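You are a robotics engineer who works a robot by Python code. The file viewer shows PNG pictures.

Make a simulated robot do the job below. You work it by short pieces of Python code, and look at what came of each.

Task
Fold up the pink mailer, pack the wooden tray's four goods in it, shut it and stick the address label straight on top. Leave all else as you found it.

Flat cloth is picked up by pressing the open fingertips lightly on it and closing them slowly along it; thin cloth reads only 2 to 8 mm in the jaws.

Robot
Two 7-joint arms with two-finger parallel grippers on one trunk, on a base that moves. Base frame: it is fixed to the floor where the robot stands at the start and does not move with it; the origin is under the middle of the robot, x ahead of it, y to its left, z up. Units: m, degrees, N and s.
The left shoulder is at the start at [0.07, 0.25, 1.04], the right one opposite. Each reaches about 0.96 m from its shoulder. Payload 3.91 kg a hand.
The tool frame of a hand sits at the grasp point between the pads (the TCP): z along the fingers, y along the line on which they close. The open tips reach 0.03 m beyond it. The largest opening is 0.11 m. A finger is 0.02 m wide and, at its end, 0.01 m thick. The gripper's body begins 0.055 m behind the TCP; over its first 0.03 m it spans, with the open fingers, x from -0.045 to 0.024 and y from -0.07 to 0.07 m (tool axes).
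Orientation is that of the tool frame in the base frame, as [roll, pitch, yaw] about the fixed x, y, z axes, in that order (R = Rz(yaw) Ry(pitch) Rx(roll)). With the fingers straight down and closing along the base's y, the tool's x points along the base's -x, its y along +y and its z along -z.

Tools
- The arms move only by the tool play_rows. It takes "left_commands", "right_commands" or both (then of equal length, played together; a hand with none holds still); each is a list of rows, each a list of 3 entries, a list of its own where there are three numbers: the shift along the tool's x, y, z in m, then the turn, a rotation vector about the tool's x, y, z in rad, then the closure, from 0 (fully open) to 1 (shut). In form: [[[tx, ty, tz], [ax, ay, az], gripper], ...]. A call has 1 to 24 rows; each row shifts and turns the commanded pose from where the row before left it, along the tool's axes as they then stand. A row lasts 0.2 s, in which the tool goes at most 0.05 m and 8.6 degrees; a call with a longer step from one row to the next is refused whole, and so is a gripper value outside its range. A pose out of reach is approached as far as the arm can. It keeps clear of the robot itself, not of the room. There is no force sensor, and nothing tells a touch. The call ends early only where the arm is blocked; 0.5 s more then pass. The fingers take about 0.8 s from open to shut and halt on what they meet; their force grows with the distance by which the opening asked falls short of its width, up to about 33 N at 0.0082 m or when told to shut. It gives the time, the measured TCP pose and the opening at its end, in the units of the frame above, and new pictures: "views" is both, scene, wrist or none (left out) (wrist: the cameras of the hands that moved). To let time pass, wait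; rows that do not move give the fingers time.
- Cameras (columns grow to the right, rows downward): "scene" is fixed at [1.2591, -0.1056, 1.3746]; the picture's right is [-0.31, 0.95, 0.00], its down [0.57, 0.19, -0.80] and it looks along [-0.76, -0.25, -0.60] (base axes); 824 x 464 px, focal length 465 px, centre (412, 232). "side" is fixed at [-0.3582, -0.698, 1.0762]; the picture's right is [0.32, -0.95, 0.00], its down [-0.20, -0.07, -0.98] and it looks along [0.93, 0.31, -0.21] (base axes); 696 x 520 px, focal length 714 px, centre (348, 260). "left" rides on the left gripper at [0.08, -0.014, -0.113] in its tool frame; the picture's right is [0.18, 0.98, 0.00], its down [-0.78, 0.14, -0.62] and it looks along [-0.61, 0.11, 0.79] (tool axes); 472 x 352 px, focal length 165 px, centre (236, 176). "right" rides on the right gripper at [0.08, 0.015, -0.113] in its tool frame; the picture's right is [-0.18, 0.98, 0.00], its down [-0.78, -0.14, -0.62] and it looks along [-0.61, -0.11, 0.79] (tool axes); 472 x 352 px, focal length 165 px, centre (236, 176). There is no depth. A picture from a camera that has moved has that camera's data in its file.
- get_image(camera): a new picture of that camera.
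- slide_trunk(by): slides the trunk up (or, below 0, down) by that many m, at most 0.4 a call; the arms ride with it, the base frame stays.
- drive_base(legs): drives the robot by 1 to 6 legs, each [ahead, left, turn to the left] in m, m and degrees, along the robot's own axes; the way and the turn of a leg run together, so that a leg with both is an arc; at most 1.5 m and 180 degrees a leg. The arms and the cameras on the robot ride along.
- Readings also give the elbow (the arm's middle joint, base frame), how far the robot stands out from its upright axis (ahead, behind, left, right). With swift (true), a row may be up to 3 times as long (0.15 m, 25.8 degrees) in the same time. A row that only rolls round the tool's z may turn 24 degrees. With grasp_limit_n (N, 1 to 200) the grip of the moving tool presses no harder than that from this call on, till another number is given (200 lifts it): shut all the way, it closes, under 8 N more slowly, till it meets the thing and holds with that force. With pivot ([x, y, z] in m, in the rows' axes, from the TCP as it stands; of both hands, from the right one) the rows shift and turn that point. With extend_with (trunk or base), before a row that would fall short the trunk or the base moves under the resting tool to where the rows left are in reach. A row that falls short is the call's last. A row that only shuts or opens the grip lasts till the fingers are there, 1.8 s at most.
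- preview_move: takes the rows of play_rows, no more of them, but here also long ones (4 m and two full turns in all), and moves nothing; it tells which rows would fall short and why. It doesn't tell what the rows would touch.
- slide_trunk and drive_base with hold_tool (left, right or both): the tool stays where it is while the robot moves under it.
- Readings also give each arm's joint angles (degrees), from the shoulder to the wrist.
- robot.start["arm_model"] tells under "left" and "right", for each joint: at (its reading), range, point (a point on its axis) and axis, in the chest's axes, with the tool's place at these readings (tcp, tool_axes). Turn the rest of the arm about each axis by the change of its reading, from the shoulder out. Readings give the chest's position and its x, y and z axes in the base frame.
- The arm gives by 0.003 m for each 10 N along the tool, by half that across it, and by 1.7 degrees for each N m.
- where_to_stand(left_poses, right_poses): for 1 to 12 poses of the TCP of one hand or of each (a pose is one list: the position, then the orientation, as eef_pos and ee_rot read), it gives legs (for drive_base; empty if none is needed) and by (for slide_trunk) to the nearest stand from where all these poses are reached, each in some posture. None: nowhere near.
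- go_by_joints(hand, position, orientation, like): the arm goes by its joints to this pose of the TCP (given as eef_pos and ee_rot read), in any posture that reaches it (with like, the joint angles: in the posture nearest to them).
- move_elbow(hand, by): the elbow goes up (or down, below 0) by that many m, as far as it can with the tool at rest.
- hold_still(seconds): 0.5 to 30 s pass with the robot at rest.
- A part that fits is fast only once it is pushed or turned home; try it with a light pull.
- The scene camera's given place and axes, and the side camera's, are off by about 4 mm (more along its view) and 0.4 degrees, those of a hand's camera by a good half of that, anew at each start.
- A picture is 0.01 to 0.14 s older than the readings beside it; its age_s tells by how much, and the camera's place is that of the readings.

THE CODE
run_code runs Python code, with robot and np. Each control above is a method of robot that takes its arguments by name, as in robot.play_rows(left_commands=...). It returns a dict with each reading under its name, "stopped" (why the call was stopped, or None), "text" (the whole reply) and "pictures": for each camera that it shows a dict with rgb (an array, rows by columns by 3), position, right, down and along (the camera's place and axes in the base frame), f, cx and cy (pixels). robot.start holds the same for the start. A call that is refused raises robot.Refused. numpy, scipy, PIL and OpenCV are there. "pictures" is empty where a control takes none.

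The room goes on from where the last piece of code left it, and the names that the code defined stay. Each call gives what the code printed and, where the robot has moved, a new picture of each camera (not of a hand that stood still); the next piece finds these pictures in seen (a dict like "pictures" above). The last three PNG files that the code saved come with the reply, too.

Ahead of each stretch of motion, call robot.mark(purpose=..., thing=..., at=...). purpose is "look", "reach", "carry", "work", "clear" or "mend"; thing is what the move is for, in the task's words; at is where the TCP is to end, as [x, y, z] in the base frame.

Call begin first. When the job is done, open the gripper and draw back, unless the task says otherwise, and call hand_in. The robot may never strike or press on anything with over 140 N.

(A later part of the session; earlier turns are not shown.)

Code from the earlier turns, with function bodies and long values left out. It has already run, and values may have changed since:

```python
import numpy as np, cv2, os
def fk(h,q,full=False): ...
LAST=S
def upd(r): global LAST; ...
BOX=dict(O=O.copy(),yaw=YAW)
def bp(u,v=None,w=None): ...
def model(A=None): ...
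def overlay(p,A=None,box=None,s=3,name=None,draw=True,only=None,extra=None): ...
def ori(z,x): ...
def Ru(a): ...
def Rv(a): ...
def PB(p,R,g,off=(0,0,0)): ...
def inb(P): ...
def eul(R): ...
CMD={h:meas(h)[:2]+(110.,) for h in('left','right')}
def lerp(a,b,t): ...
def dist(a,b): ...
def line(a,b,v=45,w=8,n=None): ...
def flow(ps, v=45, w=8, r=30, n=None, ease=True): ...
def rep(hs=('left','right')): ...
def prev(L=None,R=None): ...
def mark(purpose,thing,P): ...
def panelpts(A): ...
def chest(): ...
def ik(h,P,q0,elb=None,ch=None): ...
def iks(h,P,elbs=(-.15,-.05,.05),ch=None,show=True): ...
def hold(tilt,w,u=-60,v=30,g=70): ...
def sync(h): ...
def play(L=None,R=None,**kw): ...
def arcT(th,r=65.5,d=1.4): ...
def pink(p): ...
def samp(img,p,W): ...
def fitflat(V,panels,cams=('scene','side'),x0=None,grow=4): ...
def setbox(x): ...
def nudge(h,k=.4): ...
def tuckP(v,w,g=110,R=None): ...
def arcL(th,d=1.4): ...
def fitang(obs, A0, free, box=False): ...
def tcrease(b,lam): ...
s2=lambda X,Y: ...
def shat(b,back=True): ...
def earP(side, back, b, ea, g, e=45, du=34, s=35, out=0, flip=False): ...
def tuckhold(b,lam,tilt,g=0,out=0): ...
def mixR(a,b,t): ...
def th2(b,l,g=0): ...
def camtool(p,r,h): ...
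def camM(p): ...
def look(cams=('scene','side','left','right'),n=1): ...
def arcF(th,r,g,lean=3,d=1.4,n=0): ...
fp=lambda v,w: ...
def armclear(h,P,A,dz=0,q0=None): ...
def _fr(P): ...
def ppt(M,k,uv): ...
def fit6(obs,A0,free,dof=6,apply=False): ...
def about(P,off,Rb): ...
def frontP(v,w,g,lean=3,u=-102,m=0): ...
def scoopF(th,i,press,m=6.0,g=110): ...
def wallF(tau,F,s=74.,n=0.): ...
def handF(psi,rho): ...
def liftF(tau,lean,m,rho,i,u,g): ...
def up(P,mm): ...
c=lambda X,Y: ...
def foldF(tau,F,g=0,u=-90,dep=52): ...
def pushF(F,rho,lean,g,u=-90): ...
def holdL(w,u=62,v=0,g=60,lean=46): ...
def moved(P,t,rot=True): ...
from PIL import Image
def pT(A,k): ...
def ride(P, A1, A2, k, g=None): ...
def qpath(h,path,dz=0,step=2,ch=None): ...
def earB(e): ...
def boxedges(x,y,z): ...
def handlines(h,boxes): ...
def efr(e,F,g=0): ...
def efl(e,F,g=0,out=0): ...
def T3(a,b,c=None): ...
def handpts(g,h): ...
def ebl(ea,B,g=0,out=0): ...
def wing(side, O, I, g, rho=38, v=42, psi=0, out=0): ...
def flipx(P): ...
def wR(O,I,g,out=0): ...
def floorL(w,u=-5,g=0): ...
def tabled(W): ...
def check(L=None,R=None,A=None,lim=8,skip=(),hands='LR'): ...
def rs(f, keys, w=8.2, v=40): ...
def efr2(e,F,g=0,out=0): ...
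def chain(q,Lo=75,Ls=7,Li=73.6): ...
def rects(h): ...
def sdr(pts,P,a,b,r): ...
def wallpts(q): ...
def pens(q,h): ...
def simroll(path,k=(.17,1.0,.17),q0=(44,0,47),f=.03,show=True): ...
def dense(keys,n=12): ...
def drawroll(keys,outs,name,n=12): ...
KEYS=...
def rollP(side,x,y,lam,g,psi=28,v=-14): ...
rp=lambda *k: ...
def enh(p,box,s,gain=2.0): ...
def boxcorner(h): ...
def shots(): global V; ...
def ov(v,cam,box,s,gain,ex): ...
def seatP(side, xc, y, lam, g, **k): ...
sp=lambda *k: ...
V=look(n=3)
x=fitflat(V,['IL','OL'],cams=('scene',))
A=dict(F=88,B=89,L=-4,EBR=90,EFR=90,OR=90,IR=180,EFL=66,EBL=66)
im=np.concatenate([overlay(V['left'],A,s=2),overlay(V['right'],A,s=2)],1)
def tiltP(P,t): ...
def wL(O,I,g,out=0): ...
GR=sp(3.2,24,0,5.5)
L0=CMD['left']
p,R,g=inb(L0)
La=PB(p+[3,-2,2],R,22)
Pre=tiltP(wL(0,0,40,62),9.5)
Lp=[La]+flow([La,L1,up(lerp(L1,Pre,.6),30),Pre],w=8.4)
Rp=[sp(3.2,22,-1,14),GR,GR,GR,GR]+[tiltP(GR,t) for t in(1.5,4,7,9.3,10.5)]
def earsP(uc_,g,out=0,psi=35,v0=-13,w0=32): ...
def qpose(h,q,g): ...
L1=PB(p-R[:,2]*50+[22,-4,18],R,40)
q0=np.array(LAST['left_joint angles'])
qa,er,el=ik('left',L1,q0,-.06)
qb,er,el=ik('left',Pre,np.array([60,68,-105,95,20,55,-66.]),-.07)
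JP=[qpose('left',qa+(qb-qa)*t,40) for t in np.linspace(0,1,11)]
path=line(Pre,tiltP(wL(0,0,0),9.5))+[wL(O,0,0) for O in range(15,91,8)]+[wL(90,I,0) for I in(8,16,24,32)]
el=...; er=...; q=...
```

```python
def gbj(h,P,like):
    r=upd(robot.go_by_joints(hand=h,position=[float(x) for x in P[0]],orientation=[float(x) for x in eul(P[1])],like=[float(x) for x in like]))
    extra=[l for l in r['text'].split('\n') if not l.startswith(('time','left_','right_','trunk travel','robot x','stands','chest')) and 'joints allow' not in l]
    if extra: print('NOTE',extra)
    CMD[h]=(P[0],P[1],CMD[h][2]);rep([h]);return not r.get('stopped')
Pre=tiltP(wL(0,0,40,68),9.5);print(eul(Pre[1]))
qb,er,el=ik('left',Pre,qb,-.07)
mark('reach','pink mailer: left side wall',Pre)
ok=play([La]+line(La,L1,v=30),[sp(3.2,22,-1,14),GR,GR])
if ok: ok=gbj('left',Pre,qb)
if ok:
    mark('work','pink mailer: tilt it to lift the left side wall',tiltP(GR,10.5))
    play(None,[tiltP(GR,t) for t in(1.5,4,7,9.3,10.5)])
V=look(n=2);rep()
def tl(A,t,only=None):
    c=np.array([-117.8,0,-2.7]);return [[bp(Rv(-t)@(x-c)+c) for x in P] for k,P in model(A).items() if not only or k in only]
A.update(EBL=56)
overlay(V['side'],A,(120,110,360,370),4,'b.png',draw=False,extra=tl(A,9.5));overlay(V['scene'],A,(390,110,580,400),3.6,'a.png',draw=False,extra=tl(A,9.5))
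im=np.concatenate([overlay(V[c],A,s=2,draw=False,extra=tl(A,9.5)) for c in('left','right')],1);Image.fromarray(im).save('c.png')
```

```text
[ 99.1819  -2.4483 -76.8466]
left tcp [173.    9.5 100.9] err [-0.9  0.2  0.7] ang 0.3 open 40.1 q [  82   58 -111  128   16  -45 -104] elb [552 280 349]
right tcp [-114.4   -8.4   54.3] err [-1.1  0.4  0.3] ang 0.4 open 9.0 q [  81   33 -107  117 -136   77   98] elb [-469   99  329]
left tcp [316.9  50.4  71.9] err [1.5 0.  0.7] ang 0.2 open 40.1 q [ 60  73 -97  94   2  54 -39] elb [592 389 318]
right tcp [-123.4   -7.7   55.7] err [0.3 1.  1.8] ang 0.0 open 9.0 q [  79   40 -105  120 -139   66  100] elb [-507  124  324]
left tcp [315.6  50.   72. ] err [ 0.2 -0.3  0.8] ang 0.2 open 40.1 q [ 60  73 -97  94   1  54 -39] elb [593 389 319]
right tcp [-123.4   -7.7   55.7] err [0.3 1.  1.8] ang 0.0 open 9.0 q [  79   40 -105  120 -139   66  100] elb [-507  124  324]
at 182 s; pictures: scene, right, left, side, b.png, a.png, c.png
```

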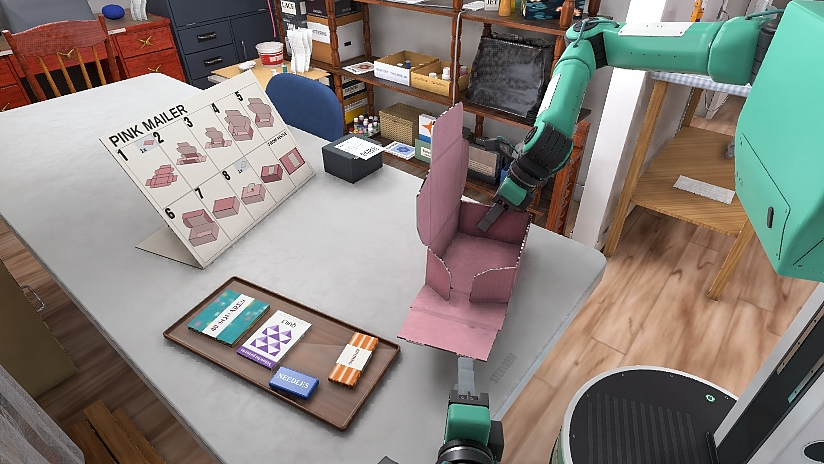

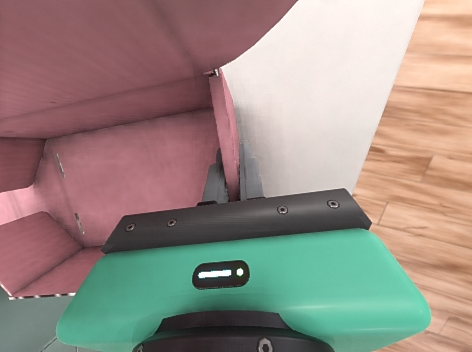

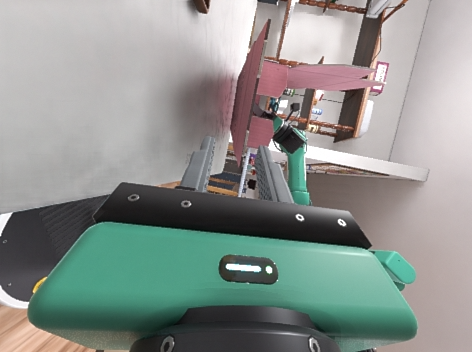

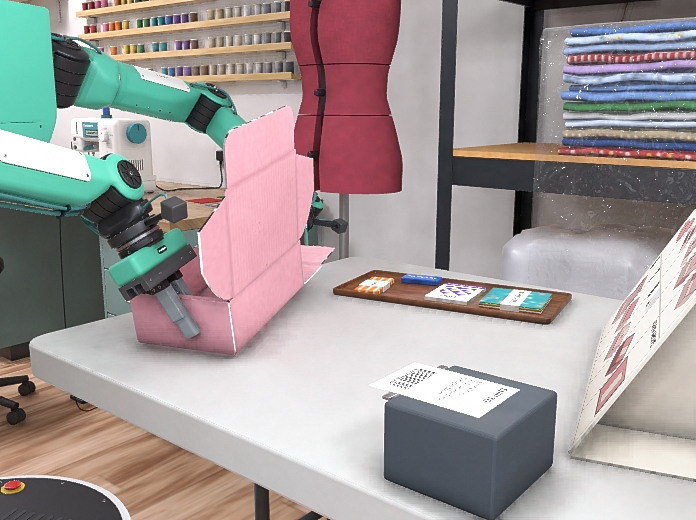

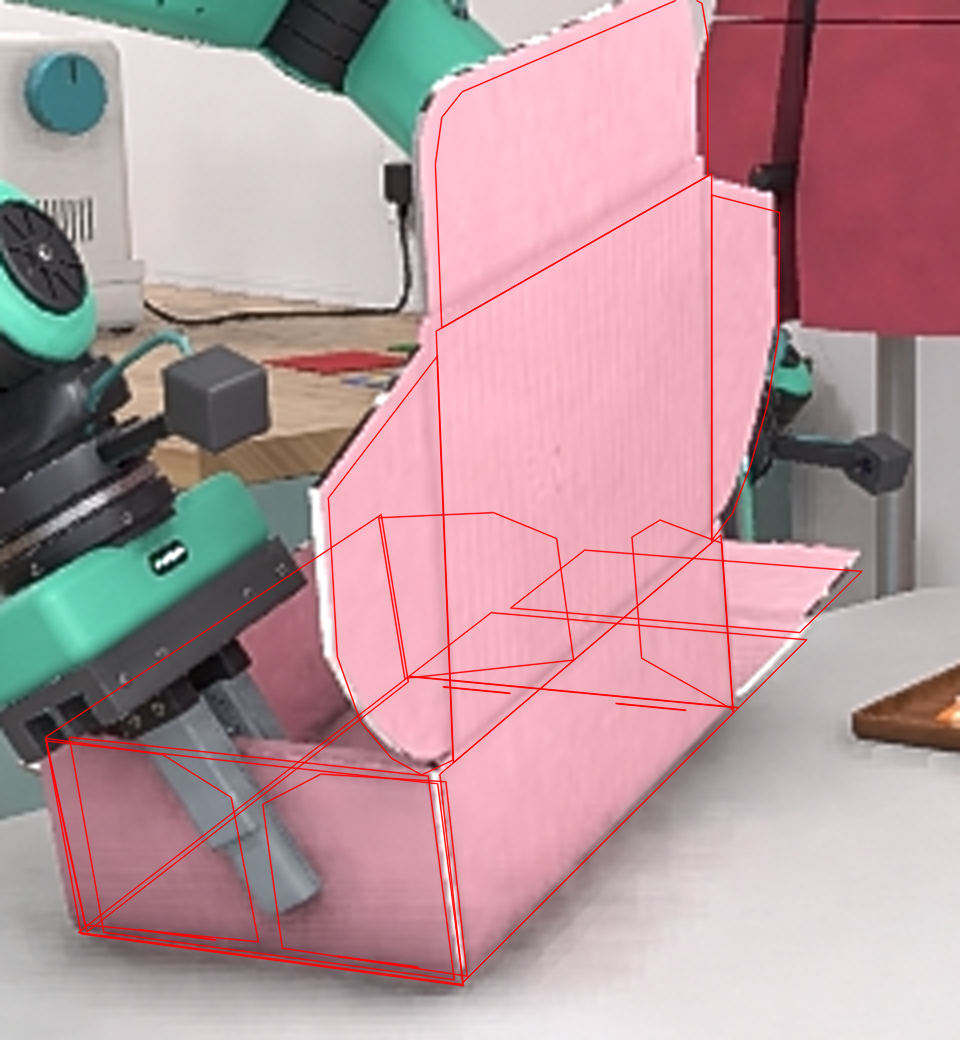

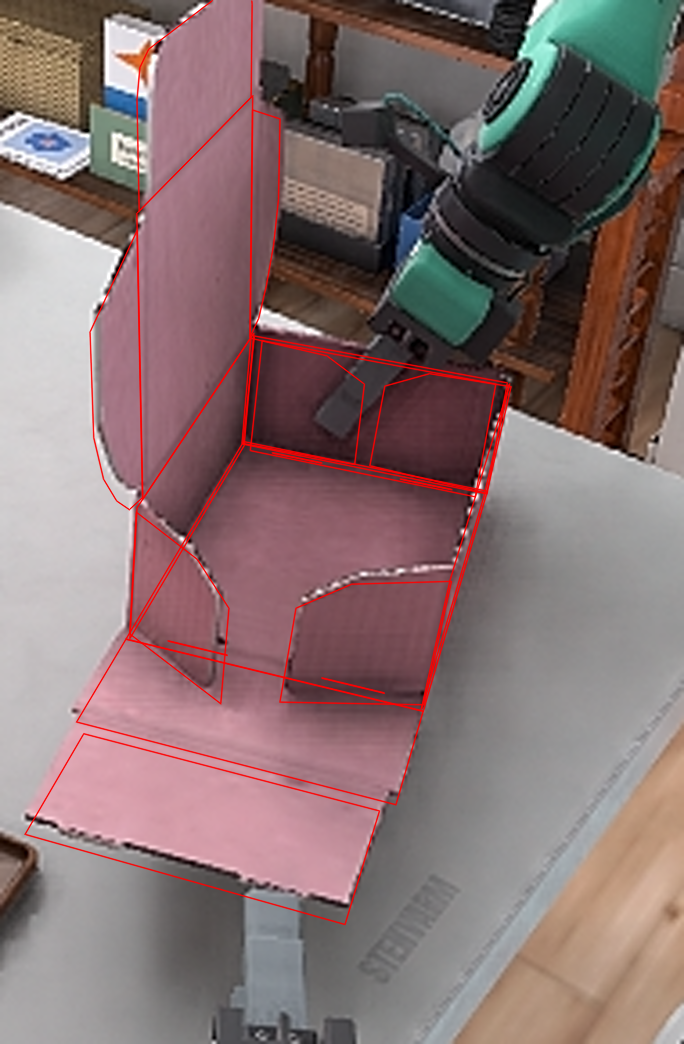

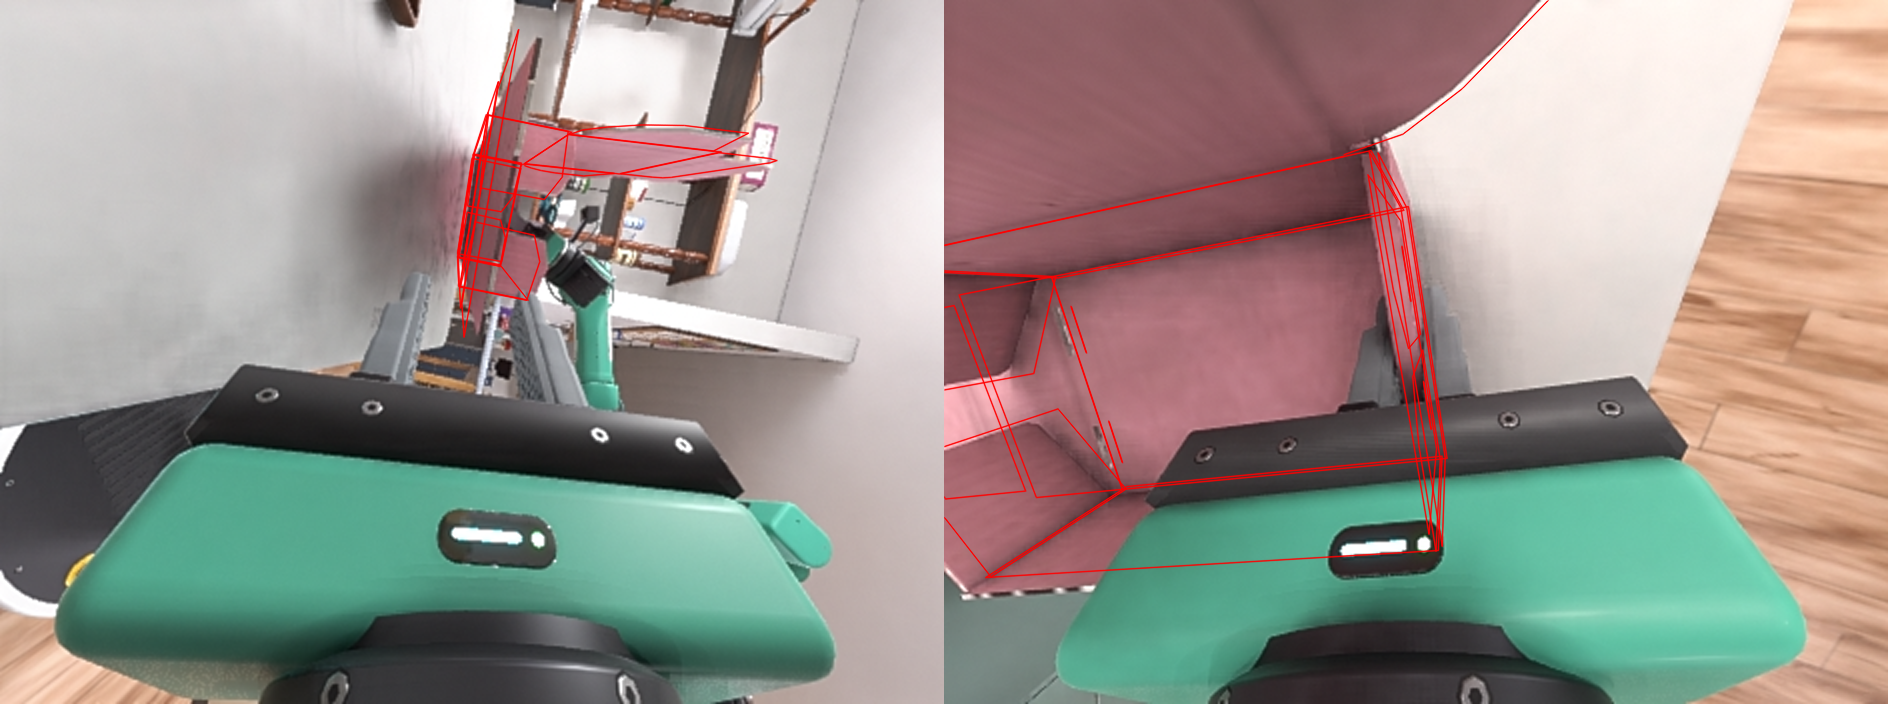

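```python
import inspect
print(KEYS)
V=look(['scene','side','left','right'],3)
rep()
Image.fromarray(enh(V['scene'],(200,100,600,400),3,1.0)).save('a.png') if False else None
```

```text
[(-130, 62, 38, 70), (-90, 68, 38, 70), (-55, 68, 38, 70), (-25, 62, 38, 70), (-3, 54, 36, 68), (-2, 52, 22, 58), (-2, 48, 8, 52), (-2, 40, 0, 42), (-2, 30, 0, 26), (-1.4, 24, 0, 11)]
left tcp [315.6  50.   72. ] err [ 0.2 -0.3  0.8] ang 0.2 open 40.1 q [ 60  73 -97  94   1  54 -39] elb [593 389 319]
right tcp [-123.4   -7.7   55.7] err [0.3 1.  1.8] ang 0.0 open 9.0 q [  79   40 -105  120 -139   66  100] elb [-507  124  324]
at 182 s; pictures: none, as the robot has not moved
```

```python
ex=tl(A,10.7)
overlay(V['scene'],A,(150,60,650,400),2,'a.png',draw=False,extra=ex)
overlay(V['left'],A,None,2,'b.png',draw=False,extra=ex)
overlay(V['right'],A,None,2,'c.png',draw=False,extra=ex)
```

```text
at 182 s; pictures: a.png, b.png, c.png
```

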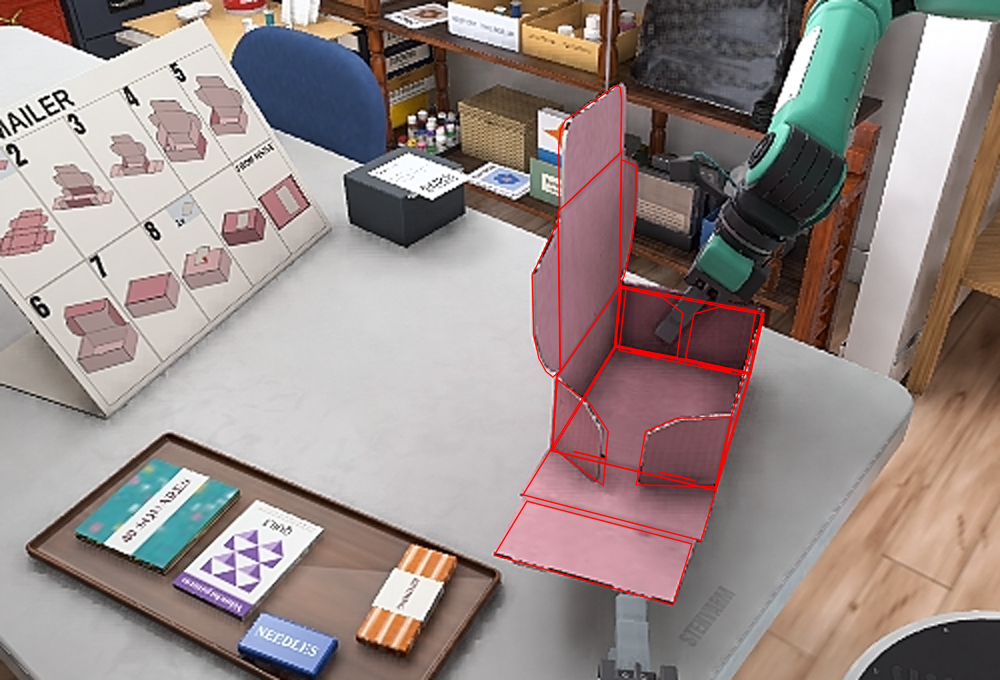

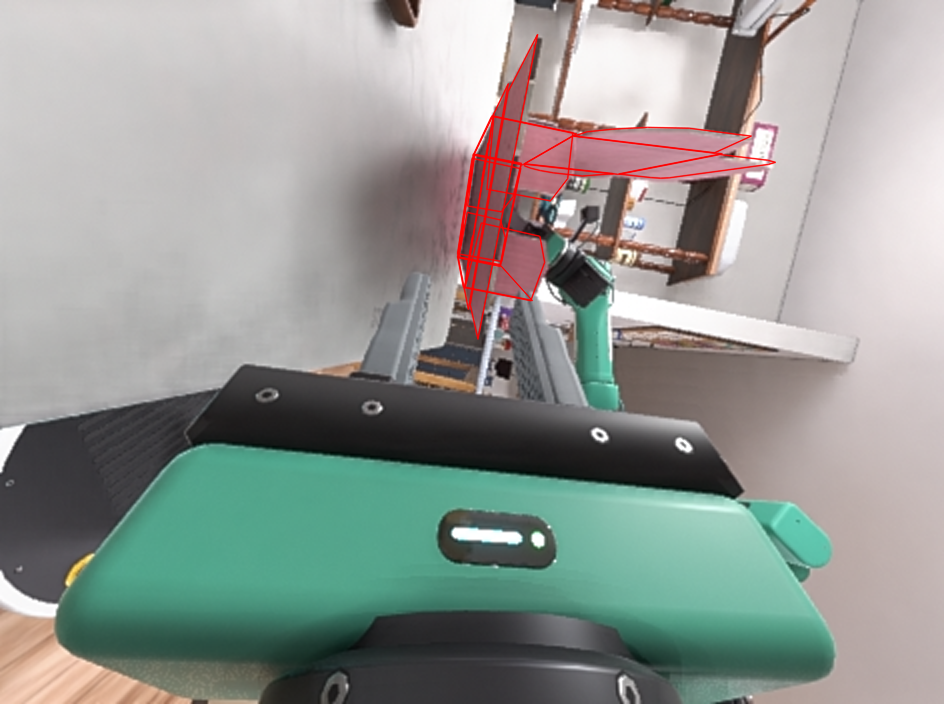

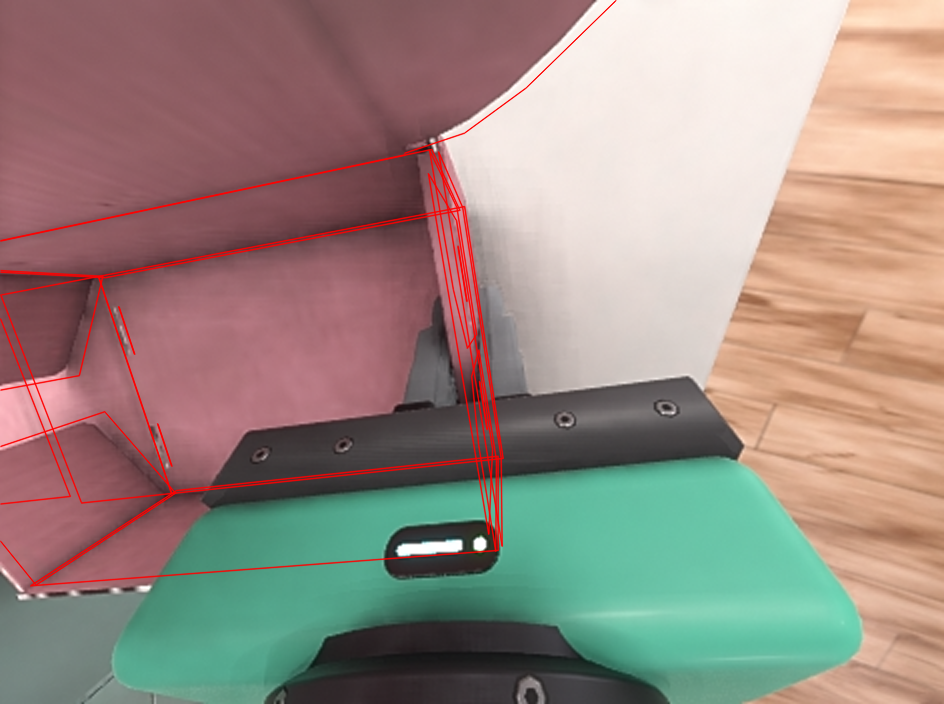

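```python
TAU=10.7
GL=tiltP(wL(0,0,0),TAU)
pL=flow([CMD['left'],tiltP(wL(0,0,30,30),TAU),tiltP(wL(0,0,16,0),TAU)],v=35)
print(len(pL));qpath('left',pL)
prev(L=pL)
def untilt(P,t): return tiltP(P,-t)
# right crossing, in the tilted box's frame
def axis_out(P,d,g=None):
    return (P[0]-P[1][:,2]*d/1000,P[1],P[2] if g is None else g)
R0=untilt(CMD['right'],10.5)
print(np.round(inb(R0)[0],1),np.round(inb(R0)[1],2))
R1=(R0[0],R0[1],24.)
R2=axis_out(R1,75,34)
R3=earsP(138,66,out=75)
R4=earsP(138,66,out=0)
pR0=flow([R1,R2,up(lerp(R2,R3,.5),15),R3,R4],r=35,v=45)
print(len(pR0))
check(L=[untilt(GL,TAU)]*len(pR0),R=pR0,A=A,lim=10,hands='R')
qpath('right',[tiltP(P,TAU) for P in pR0])
for k in ['EFL','EBL']: print(k,np.round(model(A)[k],1))
p,R,g=inb(R4)
for sy in(1,-1):
    print([np.round(p+R@[x,sy*g/2,z],0) for x in(-10,10) for z in(30,0)])
```

```text
3
0 [  64   71 -101   95    3   51  -40] err 0.0 [591 376 319]
2 [  69   67 -108   98    8   45  -43] err 0.0 [580 342 319]
preview: every row is in reach
[-113.3   -8.7   54. ] [[-0.   -1.   -0.  ]
 [-0.88  0.   -0.47]
 [ 0.47 -0.   -0.88]]
10
clear: {'L-R': (55.5, 9), 'R.f-/IR': (9.6, 0), 'R.f+/OR': (9.7, 1)}
0 [  79   41 -103  122 -138   68   99] err 0.0 [-517  128  324]
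2 [  79   38  -95  128 -135   79  101] err 0.0 [-496  115  324]
4 [  80   24  -93  123 -135   87  107] err 0.0 [-411   75  323]
6 [  81   11  -93  115 -136   91  111] err 0.0 [-320   56  323]
8 [  81    4  -99  103 -138   84  112] err 0.0 [-270   56  323]
9 [  81    3 -101  100 -138   80  112] err 0.0 [-266   56  323]
EFL [[112.4  74.6   0.8]
 [141.1  10.2   3.1]
 [141.1  12.1  57. ]
 [131.3  34.5  70.3]
 [112.4  77.1  71.8]]
EBL [[112.5 -74.4   0.8]
 [151.9 -15.9   1.8]
 [151.9 -16.9  55.8]
 [138.5 -37.   69.5]
 [112.5 -75.6  71.8]]
[array([105.,  -5.,  26.]), array([105.,  12.,  51.]), array([105., -21.,  38.]), array([105.,  -4.,  62.])]
[array([171.,  -5.,  26.]), array([171.,  12.,  51.]), array([171., -21.,  38.]), array([171.,  -4.,  62.])]
at 182 s; pictures: scene, side
```

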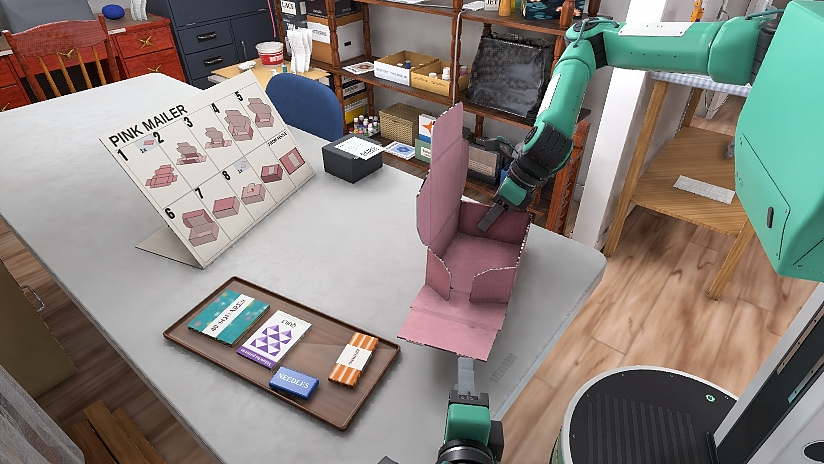

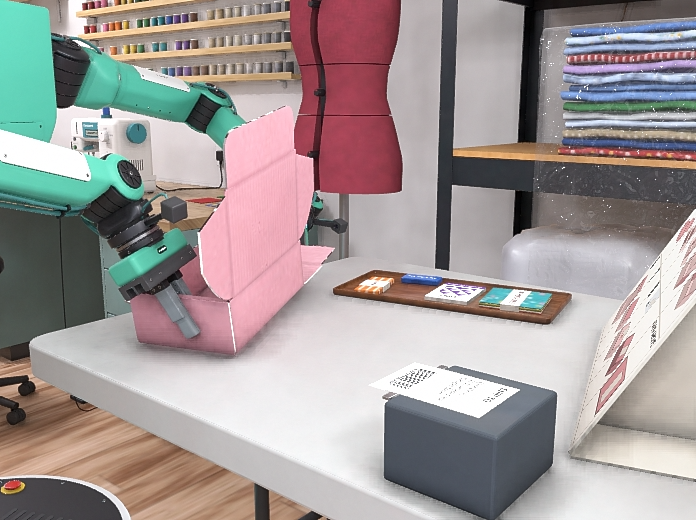

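```python
mark('reach','left side wall of the pink mailer',GL)
play(L=pL+[GL])
V=look(['scene','left'],2)
ex=tl(A,TAU)
overlay(V['scene'],A,(350,180,600,440),3,'a.png',draw=False,extra=ex)
overlay(V['left'],A,None,2,'b.png',draw=False,extra=ex)
```

```text
left tcp [249.  32.  67.] err [-0.2 -0.8 -1.1] ang 0.4 open 2.3 q [ 60  68 -96  98   0  45 -37] elb [577 361 302]
at 183 s; pictures: scene, left, side, a.png, b.png
```

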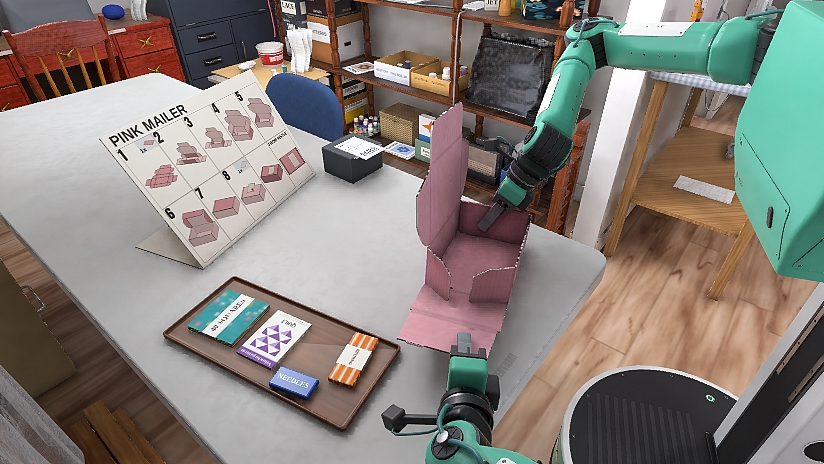

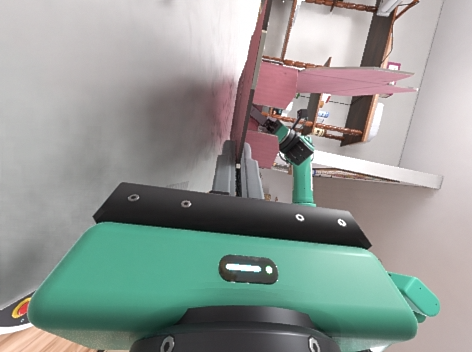

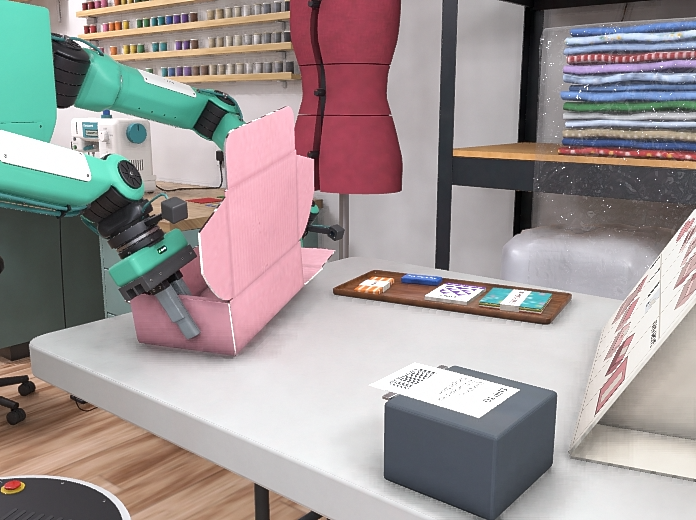

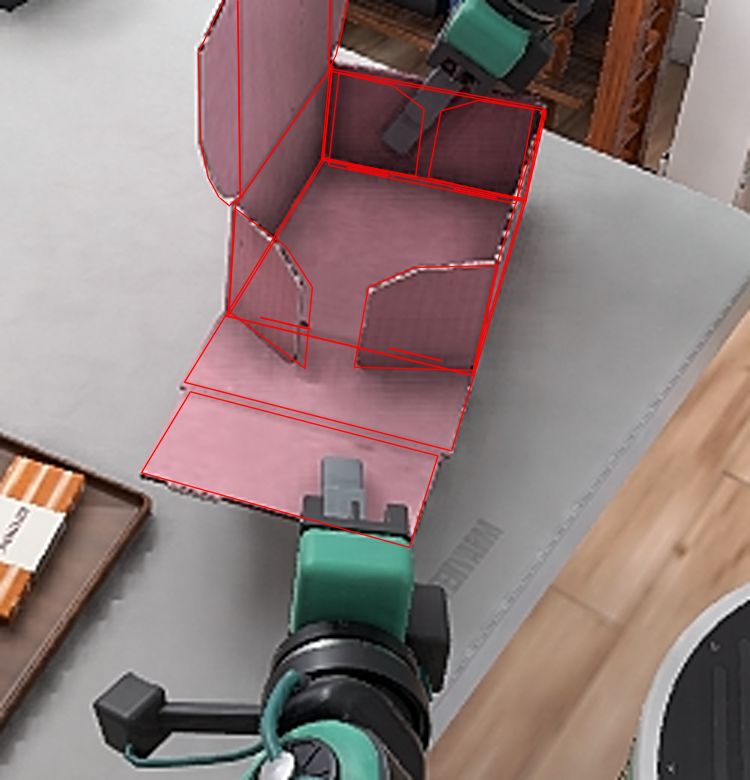

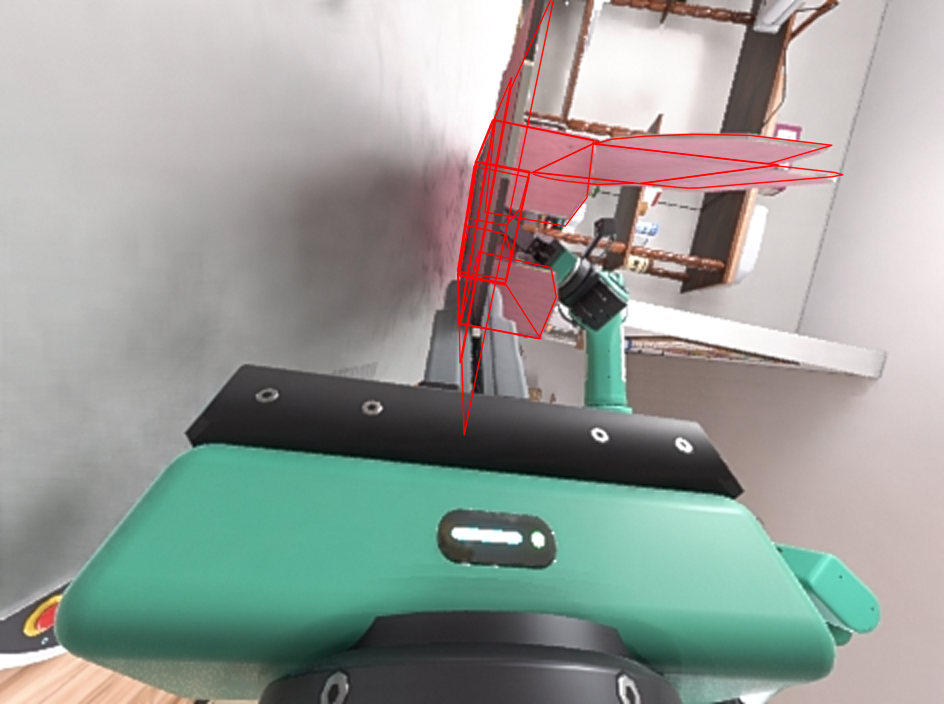

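```python
R3=earsP(139,66,out=72,v0=-19);R35=earsP(139,66,out=35,v0=-19)
pR0=[R1]+flow([R1,R2,up(lerp(R2,R3,.5),15),R3,R35],r=35,v=45)
check(L=[untilt(GL,TAU)]*len(pR0),R=pR0,A={**A,'EBL':50},lim=10,hands='R')
pR=[tiltP(P,10.5+(TAU-10.5)*min(i/4,1)) for i,P in enumerate(pR0)]
GL2=tiltP(wL(-3,-1,0),TAU)
pLh=[GL]+line(GL,GL2,n=3)
mark('reach','left ears of the pink mailer',pR[-1])
play(L=pLh,R=pR)
V=look(['scene','right','left'],2)
A2={**A,'EBL':50}
ex=tl(A2,TAU)
overlay(V['scene'],A,(350,180,600,440),3,'a.png',draw=False,extra=ex)
overlay(V['right'],A,(100,30,400,260),3,'b.png',draw=False,extra=ex)
overlay(V['left'],A,(140,0,440,230),3,'c.png',draw=False,extra=ex)
```

```text
clear: {'L-R': (66.3, 9), 'R.f+/OR': (8.8, 0), 'R.f-/IR': (8.2, 0)}
left tcp [251.9  33.9  60.1] err [1.4 1.1 0.3] ang 0.2 open 2.3 q [ 56  66 -94  95   4  48 -41] elb [578 356 289]
right tcp [117.9  19.6 131.8] err [-0.3  1.3  0.4] ang 0.2 open 66.1 q [  83    4  -99  104 -136   84  113] elb [-272   55  338]
at 186 s; pictures: scene, right, left, side, a.png, b.png, c.png
```

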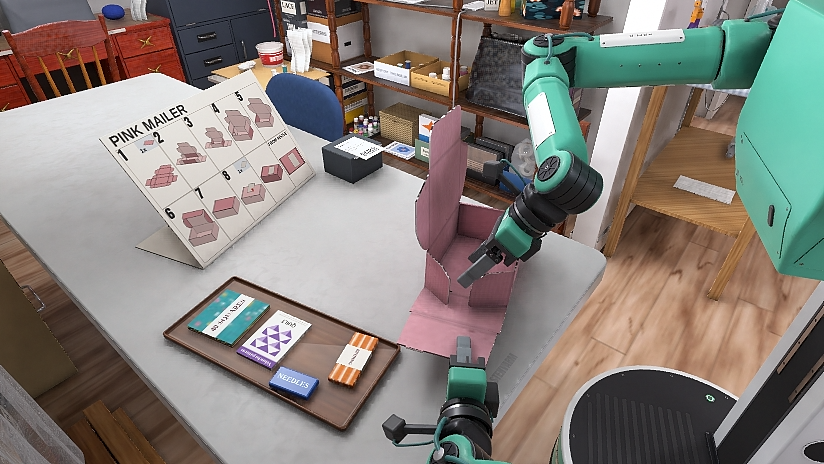

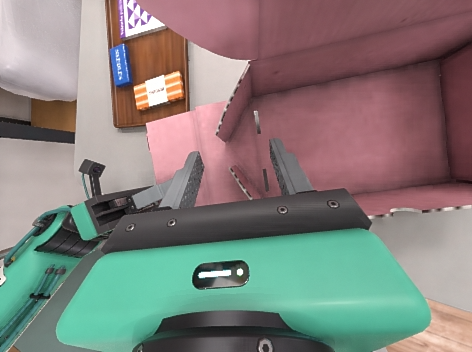

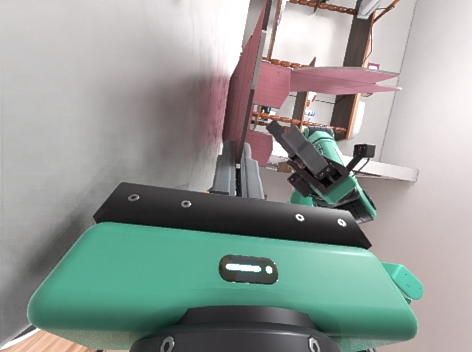

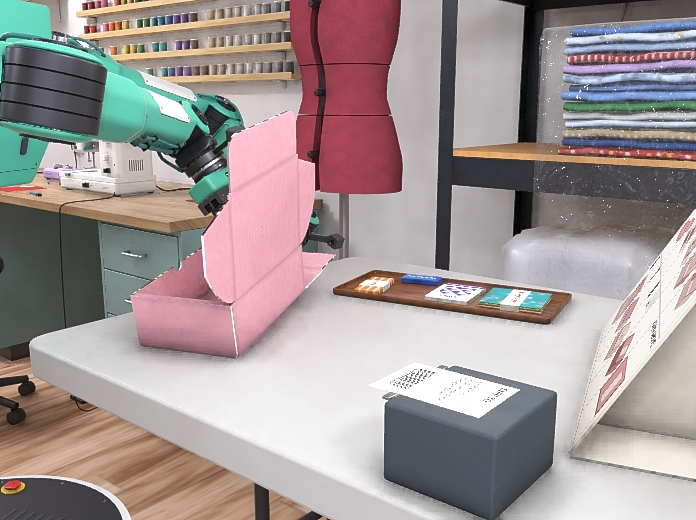

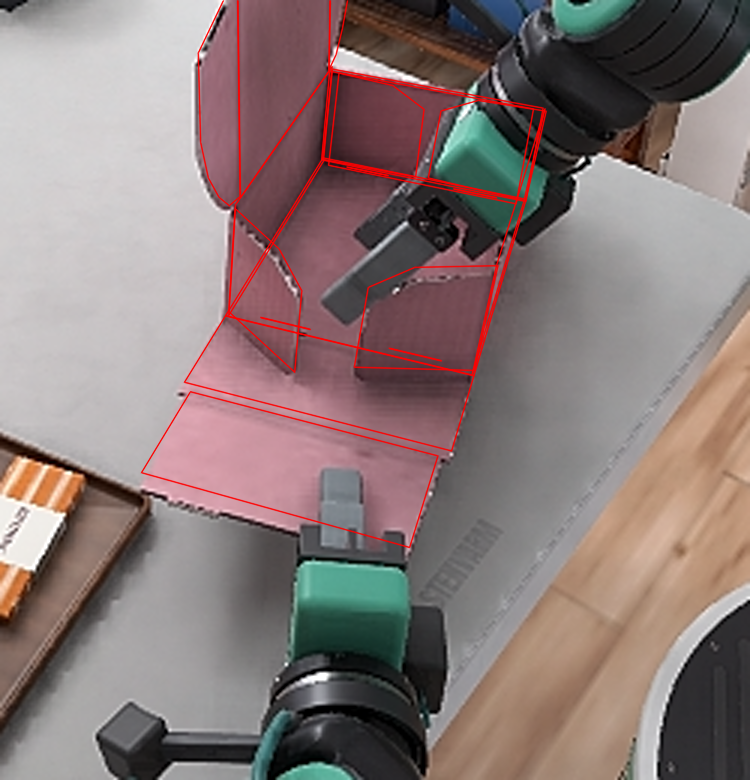

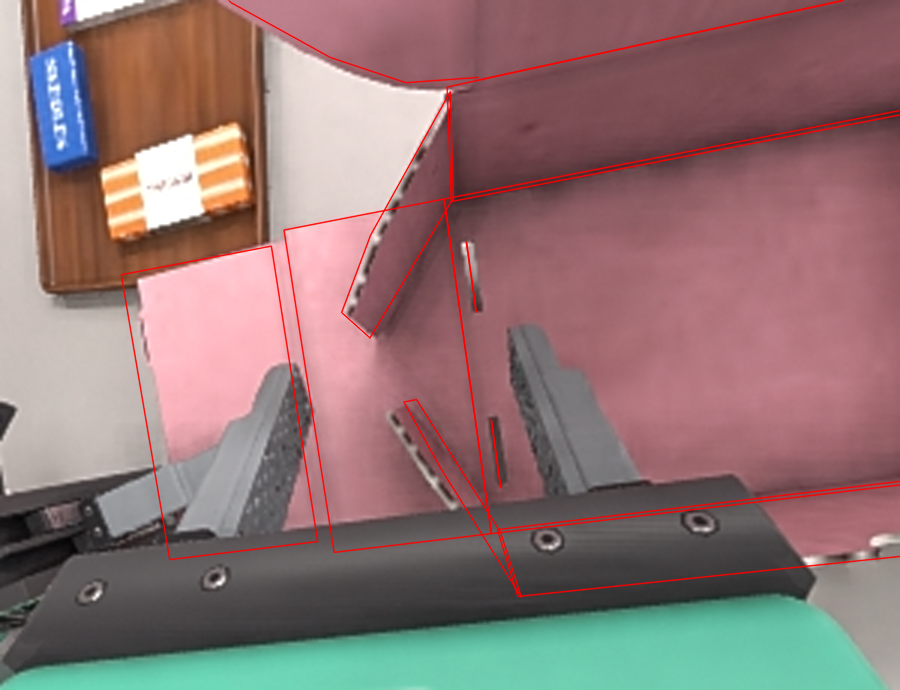

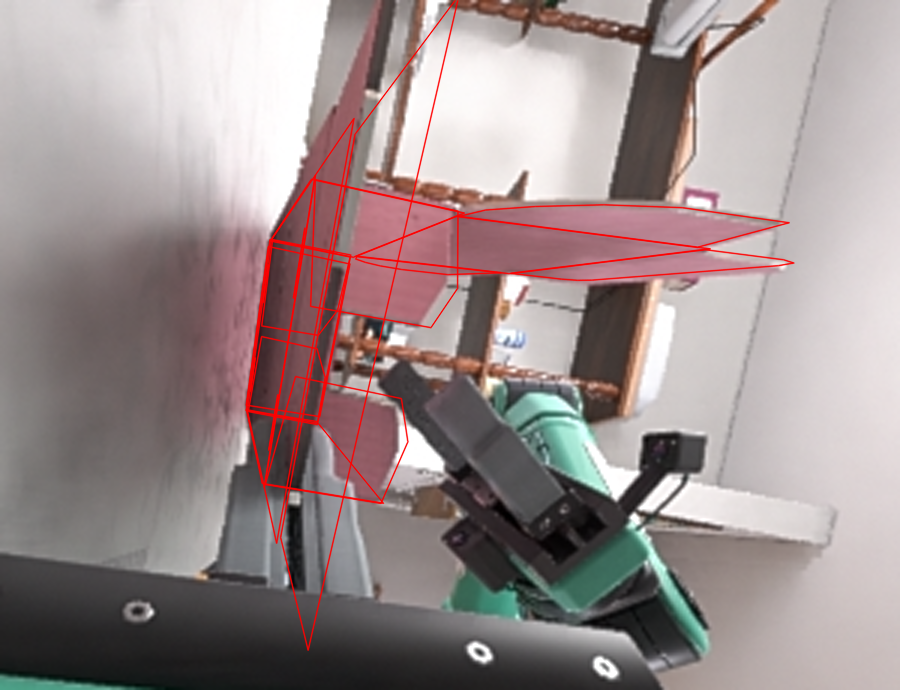

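```python
TAU=10.5
KE=[(139,66,-19,24),(139,42,-19,24),(137,30,-16,24),(134,28,-14,26),(130,26,-13,31),(122,20,-13,32),(116,8,-13,32),(113.5,0,-13,32)]
eP=lambda u,g,v0,w0: earsP(u,g,v0=v0,w0=w0)
pE=[lerp(R35,eP(*KE[0]),.5)]+[eP(*k) for k in KE]
As=[]
for P in pE:
    p,R,g=inb(P);uo=p[0]+g/2-1.4
    ang=np.degrees(np.arccos(np.clip((uo-113.5)/70,0,1)))
    As.append({**A,'EFL':max(60,ang),'EBL':max(51,ang)})
for i,(P,a) in enumerate(zip(pE,As)):
    print(i,round(a['EFL']),round(a['EBL']),end=' ');check(L=[wL(-3,-1,0)],R=[P],A=a,lim=7,hands='R')
# lowering and raising
steps=[(10.5,-3),(9.3,3),(7.6,10),(5.7,17),(3.8,24),(2,31),(.6,38),(0,44),(0,47)]
pL2=[tiltP(wL(O,0,0),t) for t,O in steps[1:]];pR2=[tiltP(eP(*KE[-1]),t) for t,O in steps[1:]]
print([np.round(dist(a,b),1) for a,b in zip([CMD['left']]+pL2,pL2)])
check(L=[wL(O,0,0) for t,O in steps[1:]],R=[eP(*KE[-1])]*8,A=[{**A,'EFL':90,'EBL':90,'OL':O} for t,O in steps[1:]],lim=8)
qpath('left',pL2)
```

```text
0 60 51 clear: {'L-R': (61.3, 0)}
1 60 51 clear: {'L-R': (57.0, 0), 'R.box/EFL': (3.2, 0)}
2 60 51 clear: {'L-R': (67.5, 0), 'R.f-/EBL': (2.1, 0), 'R.box/EFL': (3.2, 0)}
3 60 58 clear: {'L-R': (73.9, 0), 'R.f-/EFL': (3.1, 0), 'R.f-/EBL': (1.0, 0), 'R.box/EFL': (3.0, 0)}
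4 62 62 clear: {'L-R': (77.1, 0), 'R.f-/EFL': (1.4, 0), 'R.f-/EBL': (1.3, 0), 'R.box/F': (5.8, 0), 'R.box/EFL': (2.8, 0)}
5 66 66 clear: {'L-R': (83.0, 0), 'R.f-/EFL': (1.3, 0), 'R.f-/EBL': (1.3, 0), 'R.box/F': (6.0, 0), 'R.box/EFL': (6.5, 0)}
6 76 76 clear: {'L-R': (93.5, 0), 'R.f-/EFL': (1.3, 0), 'R.f-/EBL': (1.3, 0), 'R.box/F': (6.9, 0)}
7 86 86 clear: {'L-R': (103.7, 0), 'R.f+/EFL': (5.5, 0), 'R.f+/EBL': (5.5, 0), 'R.f-/EFL': (1.4, 0), 'R.f-/EBL': (1.4, 0), 'R.box/F': (6.9, 0)}
8 90 90 clear: {'L-R': (105.0, 0), 'R.f+/EFL': (0.2, 0), 'R.f+/EBL': (0.1, 0), 'R.f-/EFL': (0.2, 0), 'R.f-/EBL': (0.1, 0), 'R.box/F': (6.9, 0)}
[array([6.6, 5.6]), array([6. , 5.3]), array([5.2, 5.1]), array([5.8, 5.1]), array([7. , 5.2]), array([9.4, 5.6]), array([11.4,  5.4]), array([7.3, 3. ])]
clear: {'L-R': (20.5, 7), 'L.f+/table': (6.8, 0), 'L.f+/IL': (0.1, 0), 'L.f-/table': (-5.6, 0), 'L.f-/IL': (0.1, 0), 'L.body/table': (-43.7, 0), 'L.box/table': (-5.1, 0), 'L.wrist/table': (-26.8, 0), 'L.cam/table': (-13.2, 0), 'R.f+/EFL': (0.2, 7), 'R.f+/EBL': (0.1, 7), 'R.f-/EFL': (0.2, 7), 'R.f-/EBL': (0.1, 7), 'R.box/F': (6.9, 7), 'R.box/EFL': (7.4, 0)}
0 [ 54  67 -88  98  -6  43 -33] err 0.0 [582 365 289]
2 [ 50  69 -79 103 -29  37 -13] err 0.0 [586 377 289]
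4 [ 50  69 -74 109 -54  36   9] err 0.0 [586 376 289]
6 [ 53  67 -72 114 -79  41  33] err 0.0 [582 363 289]
7 [ 54  66 -71 115 -84  43  38] err 0.0 [580 357 289]
at 186 s; pictures: none, as the robot has not moved
```

```python
KE=[(139,60,-19,26),(139,42,-19,26),(137,30,-16,26),(134,28,-14,27),(130,26,-13,31),(122,20,-13,32),(116,8,-13,32),(113.5,0,-13,32)]
pE=[lerp(R35,eP(*KE[0]),.5)]+[eP(*k) for k in KE]
check(L=pL2,R=pR2,A=A,lim=12,hands='L',skip=list(model(A)))
pR=[tiltP(P,TAU) for P in pE]
mark('work','left ears of the pink mailer',pR[-1])
play(R=pR+[pR[-1]])
V=look(['scene','right','left'],2)
A.update(EFL=90,EBL=90)
ex=tl(A,TAU)
overlay(V['scene'],A,(350,180,600,440),3,'a.png',draw=False,extra=ex)
overlay(V['right'],A,(100,30,400,260),3,'b.png',draw=False,extra=ex)
overlay(V['left'],A,(140,0,440,230),3,'c.png',draw=False,extra=ex)
```

```text
clear: {'L-R': (20.5, 7)}
right tcp [98.3  4.9 98.8] err [-0.5  0.6  1.1] ang 0.4 open 2.2 q [  82    6 -102  104 -139   81  113] elb [-290   53  323]
at 189 s; pictures: scene, right, side, a.png, b.png, c.png
```

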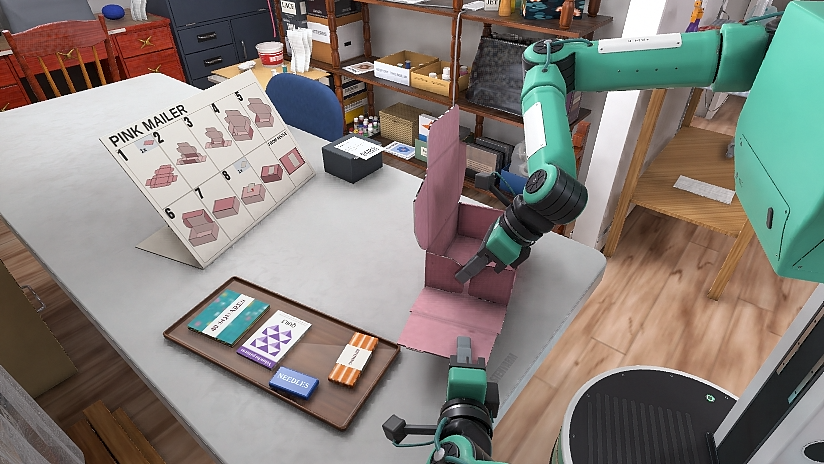

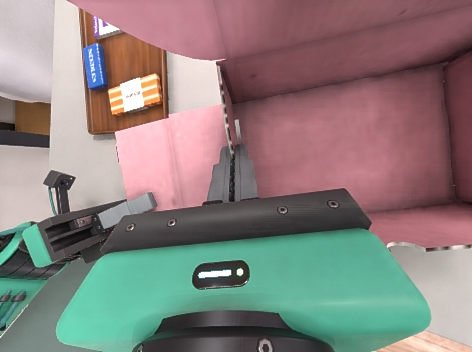

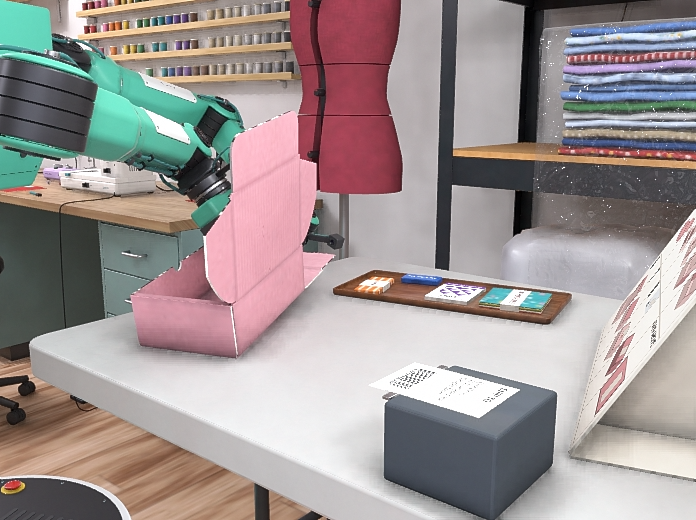

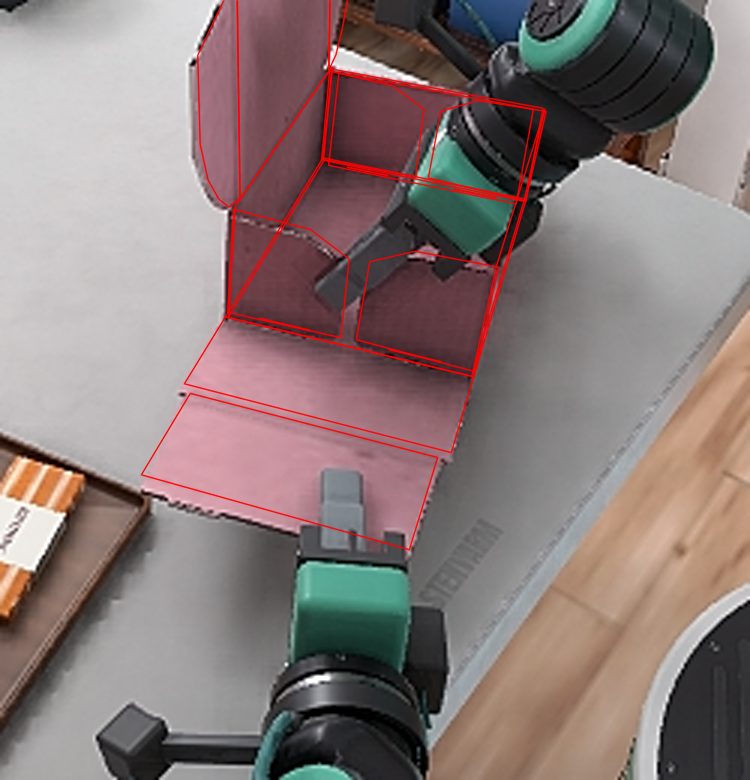

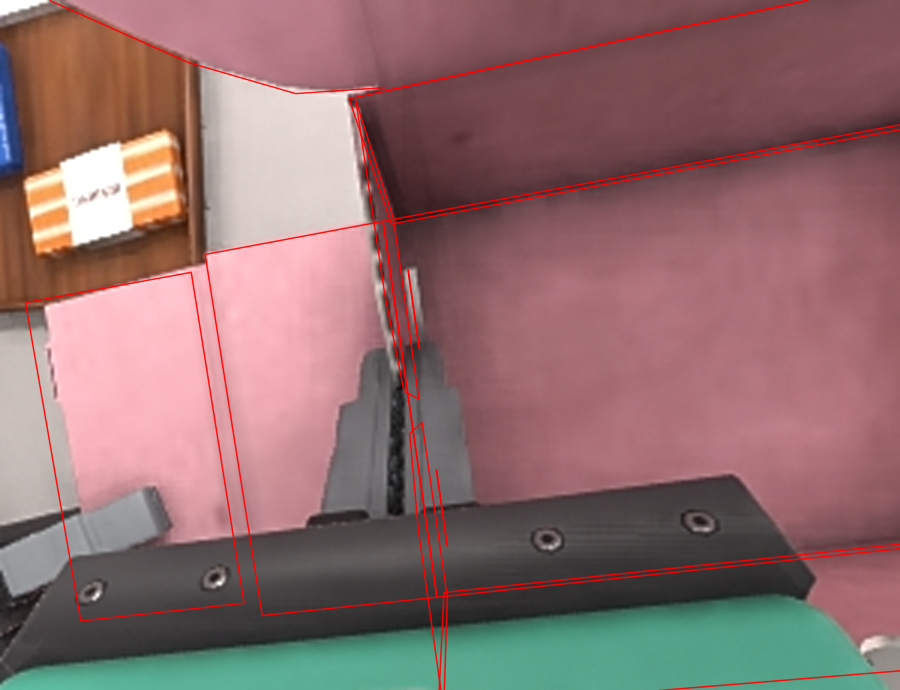

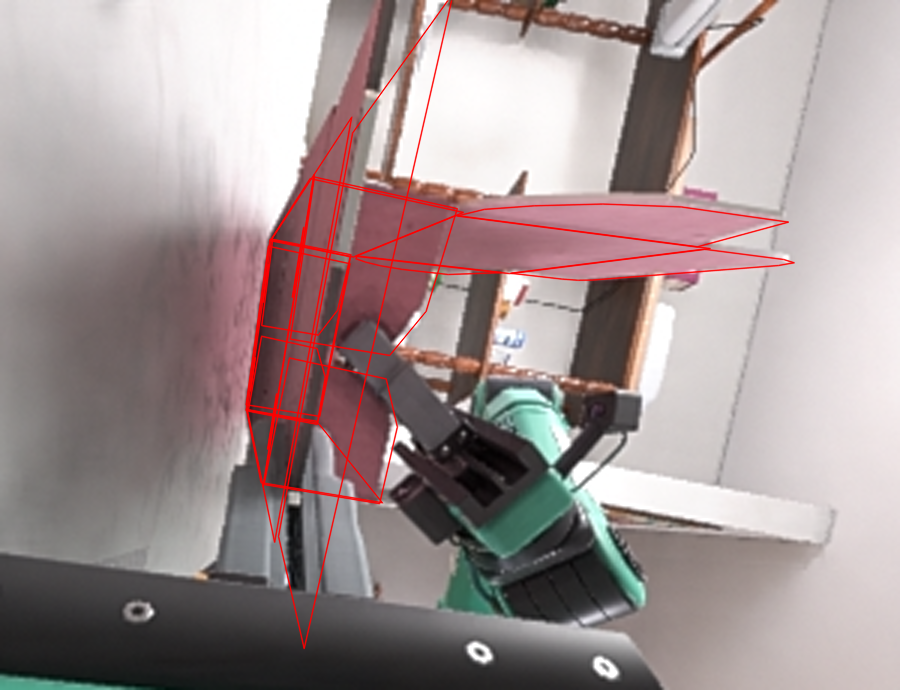

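```python
mark('work','left side wall of the pink mailer',pL2[-1])
play(L=pL2,R=pR2)
V=look(['scene','right','left'],2)
A.update(OL=47,IL=0)
overlay(V['scene'],A,(350,180,600,440),3,'a.png')
overlay(V['right'],A,(60,30,400,260),3,'b.png')
overlay(V['left'],A,(140,0,440,230),3,'c.png')
```

```text
left tcp [213.7  33.3 100.7] err [ 2.   0.5 -0. ] ang 0.2 open 2.3 q [ 102   63 -130  116  -62   22   26] elb [571 310 416]
right tcp [112.1   6.2  60.5] err [-1.4  2.   3.9] ang 0.3 open 2.2 q [  80    0 -106   95 -136   85  109] elb [-242   60  316]
at 191 s; pictures: scene, right, left, side, a.png, b.png, c.png
```

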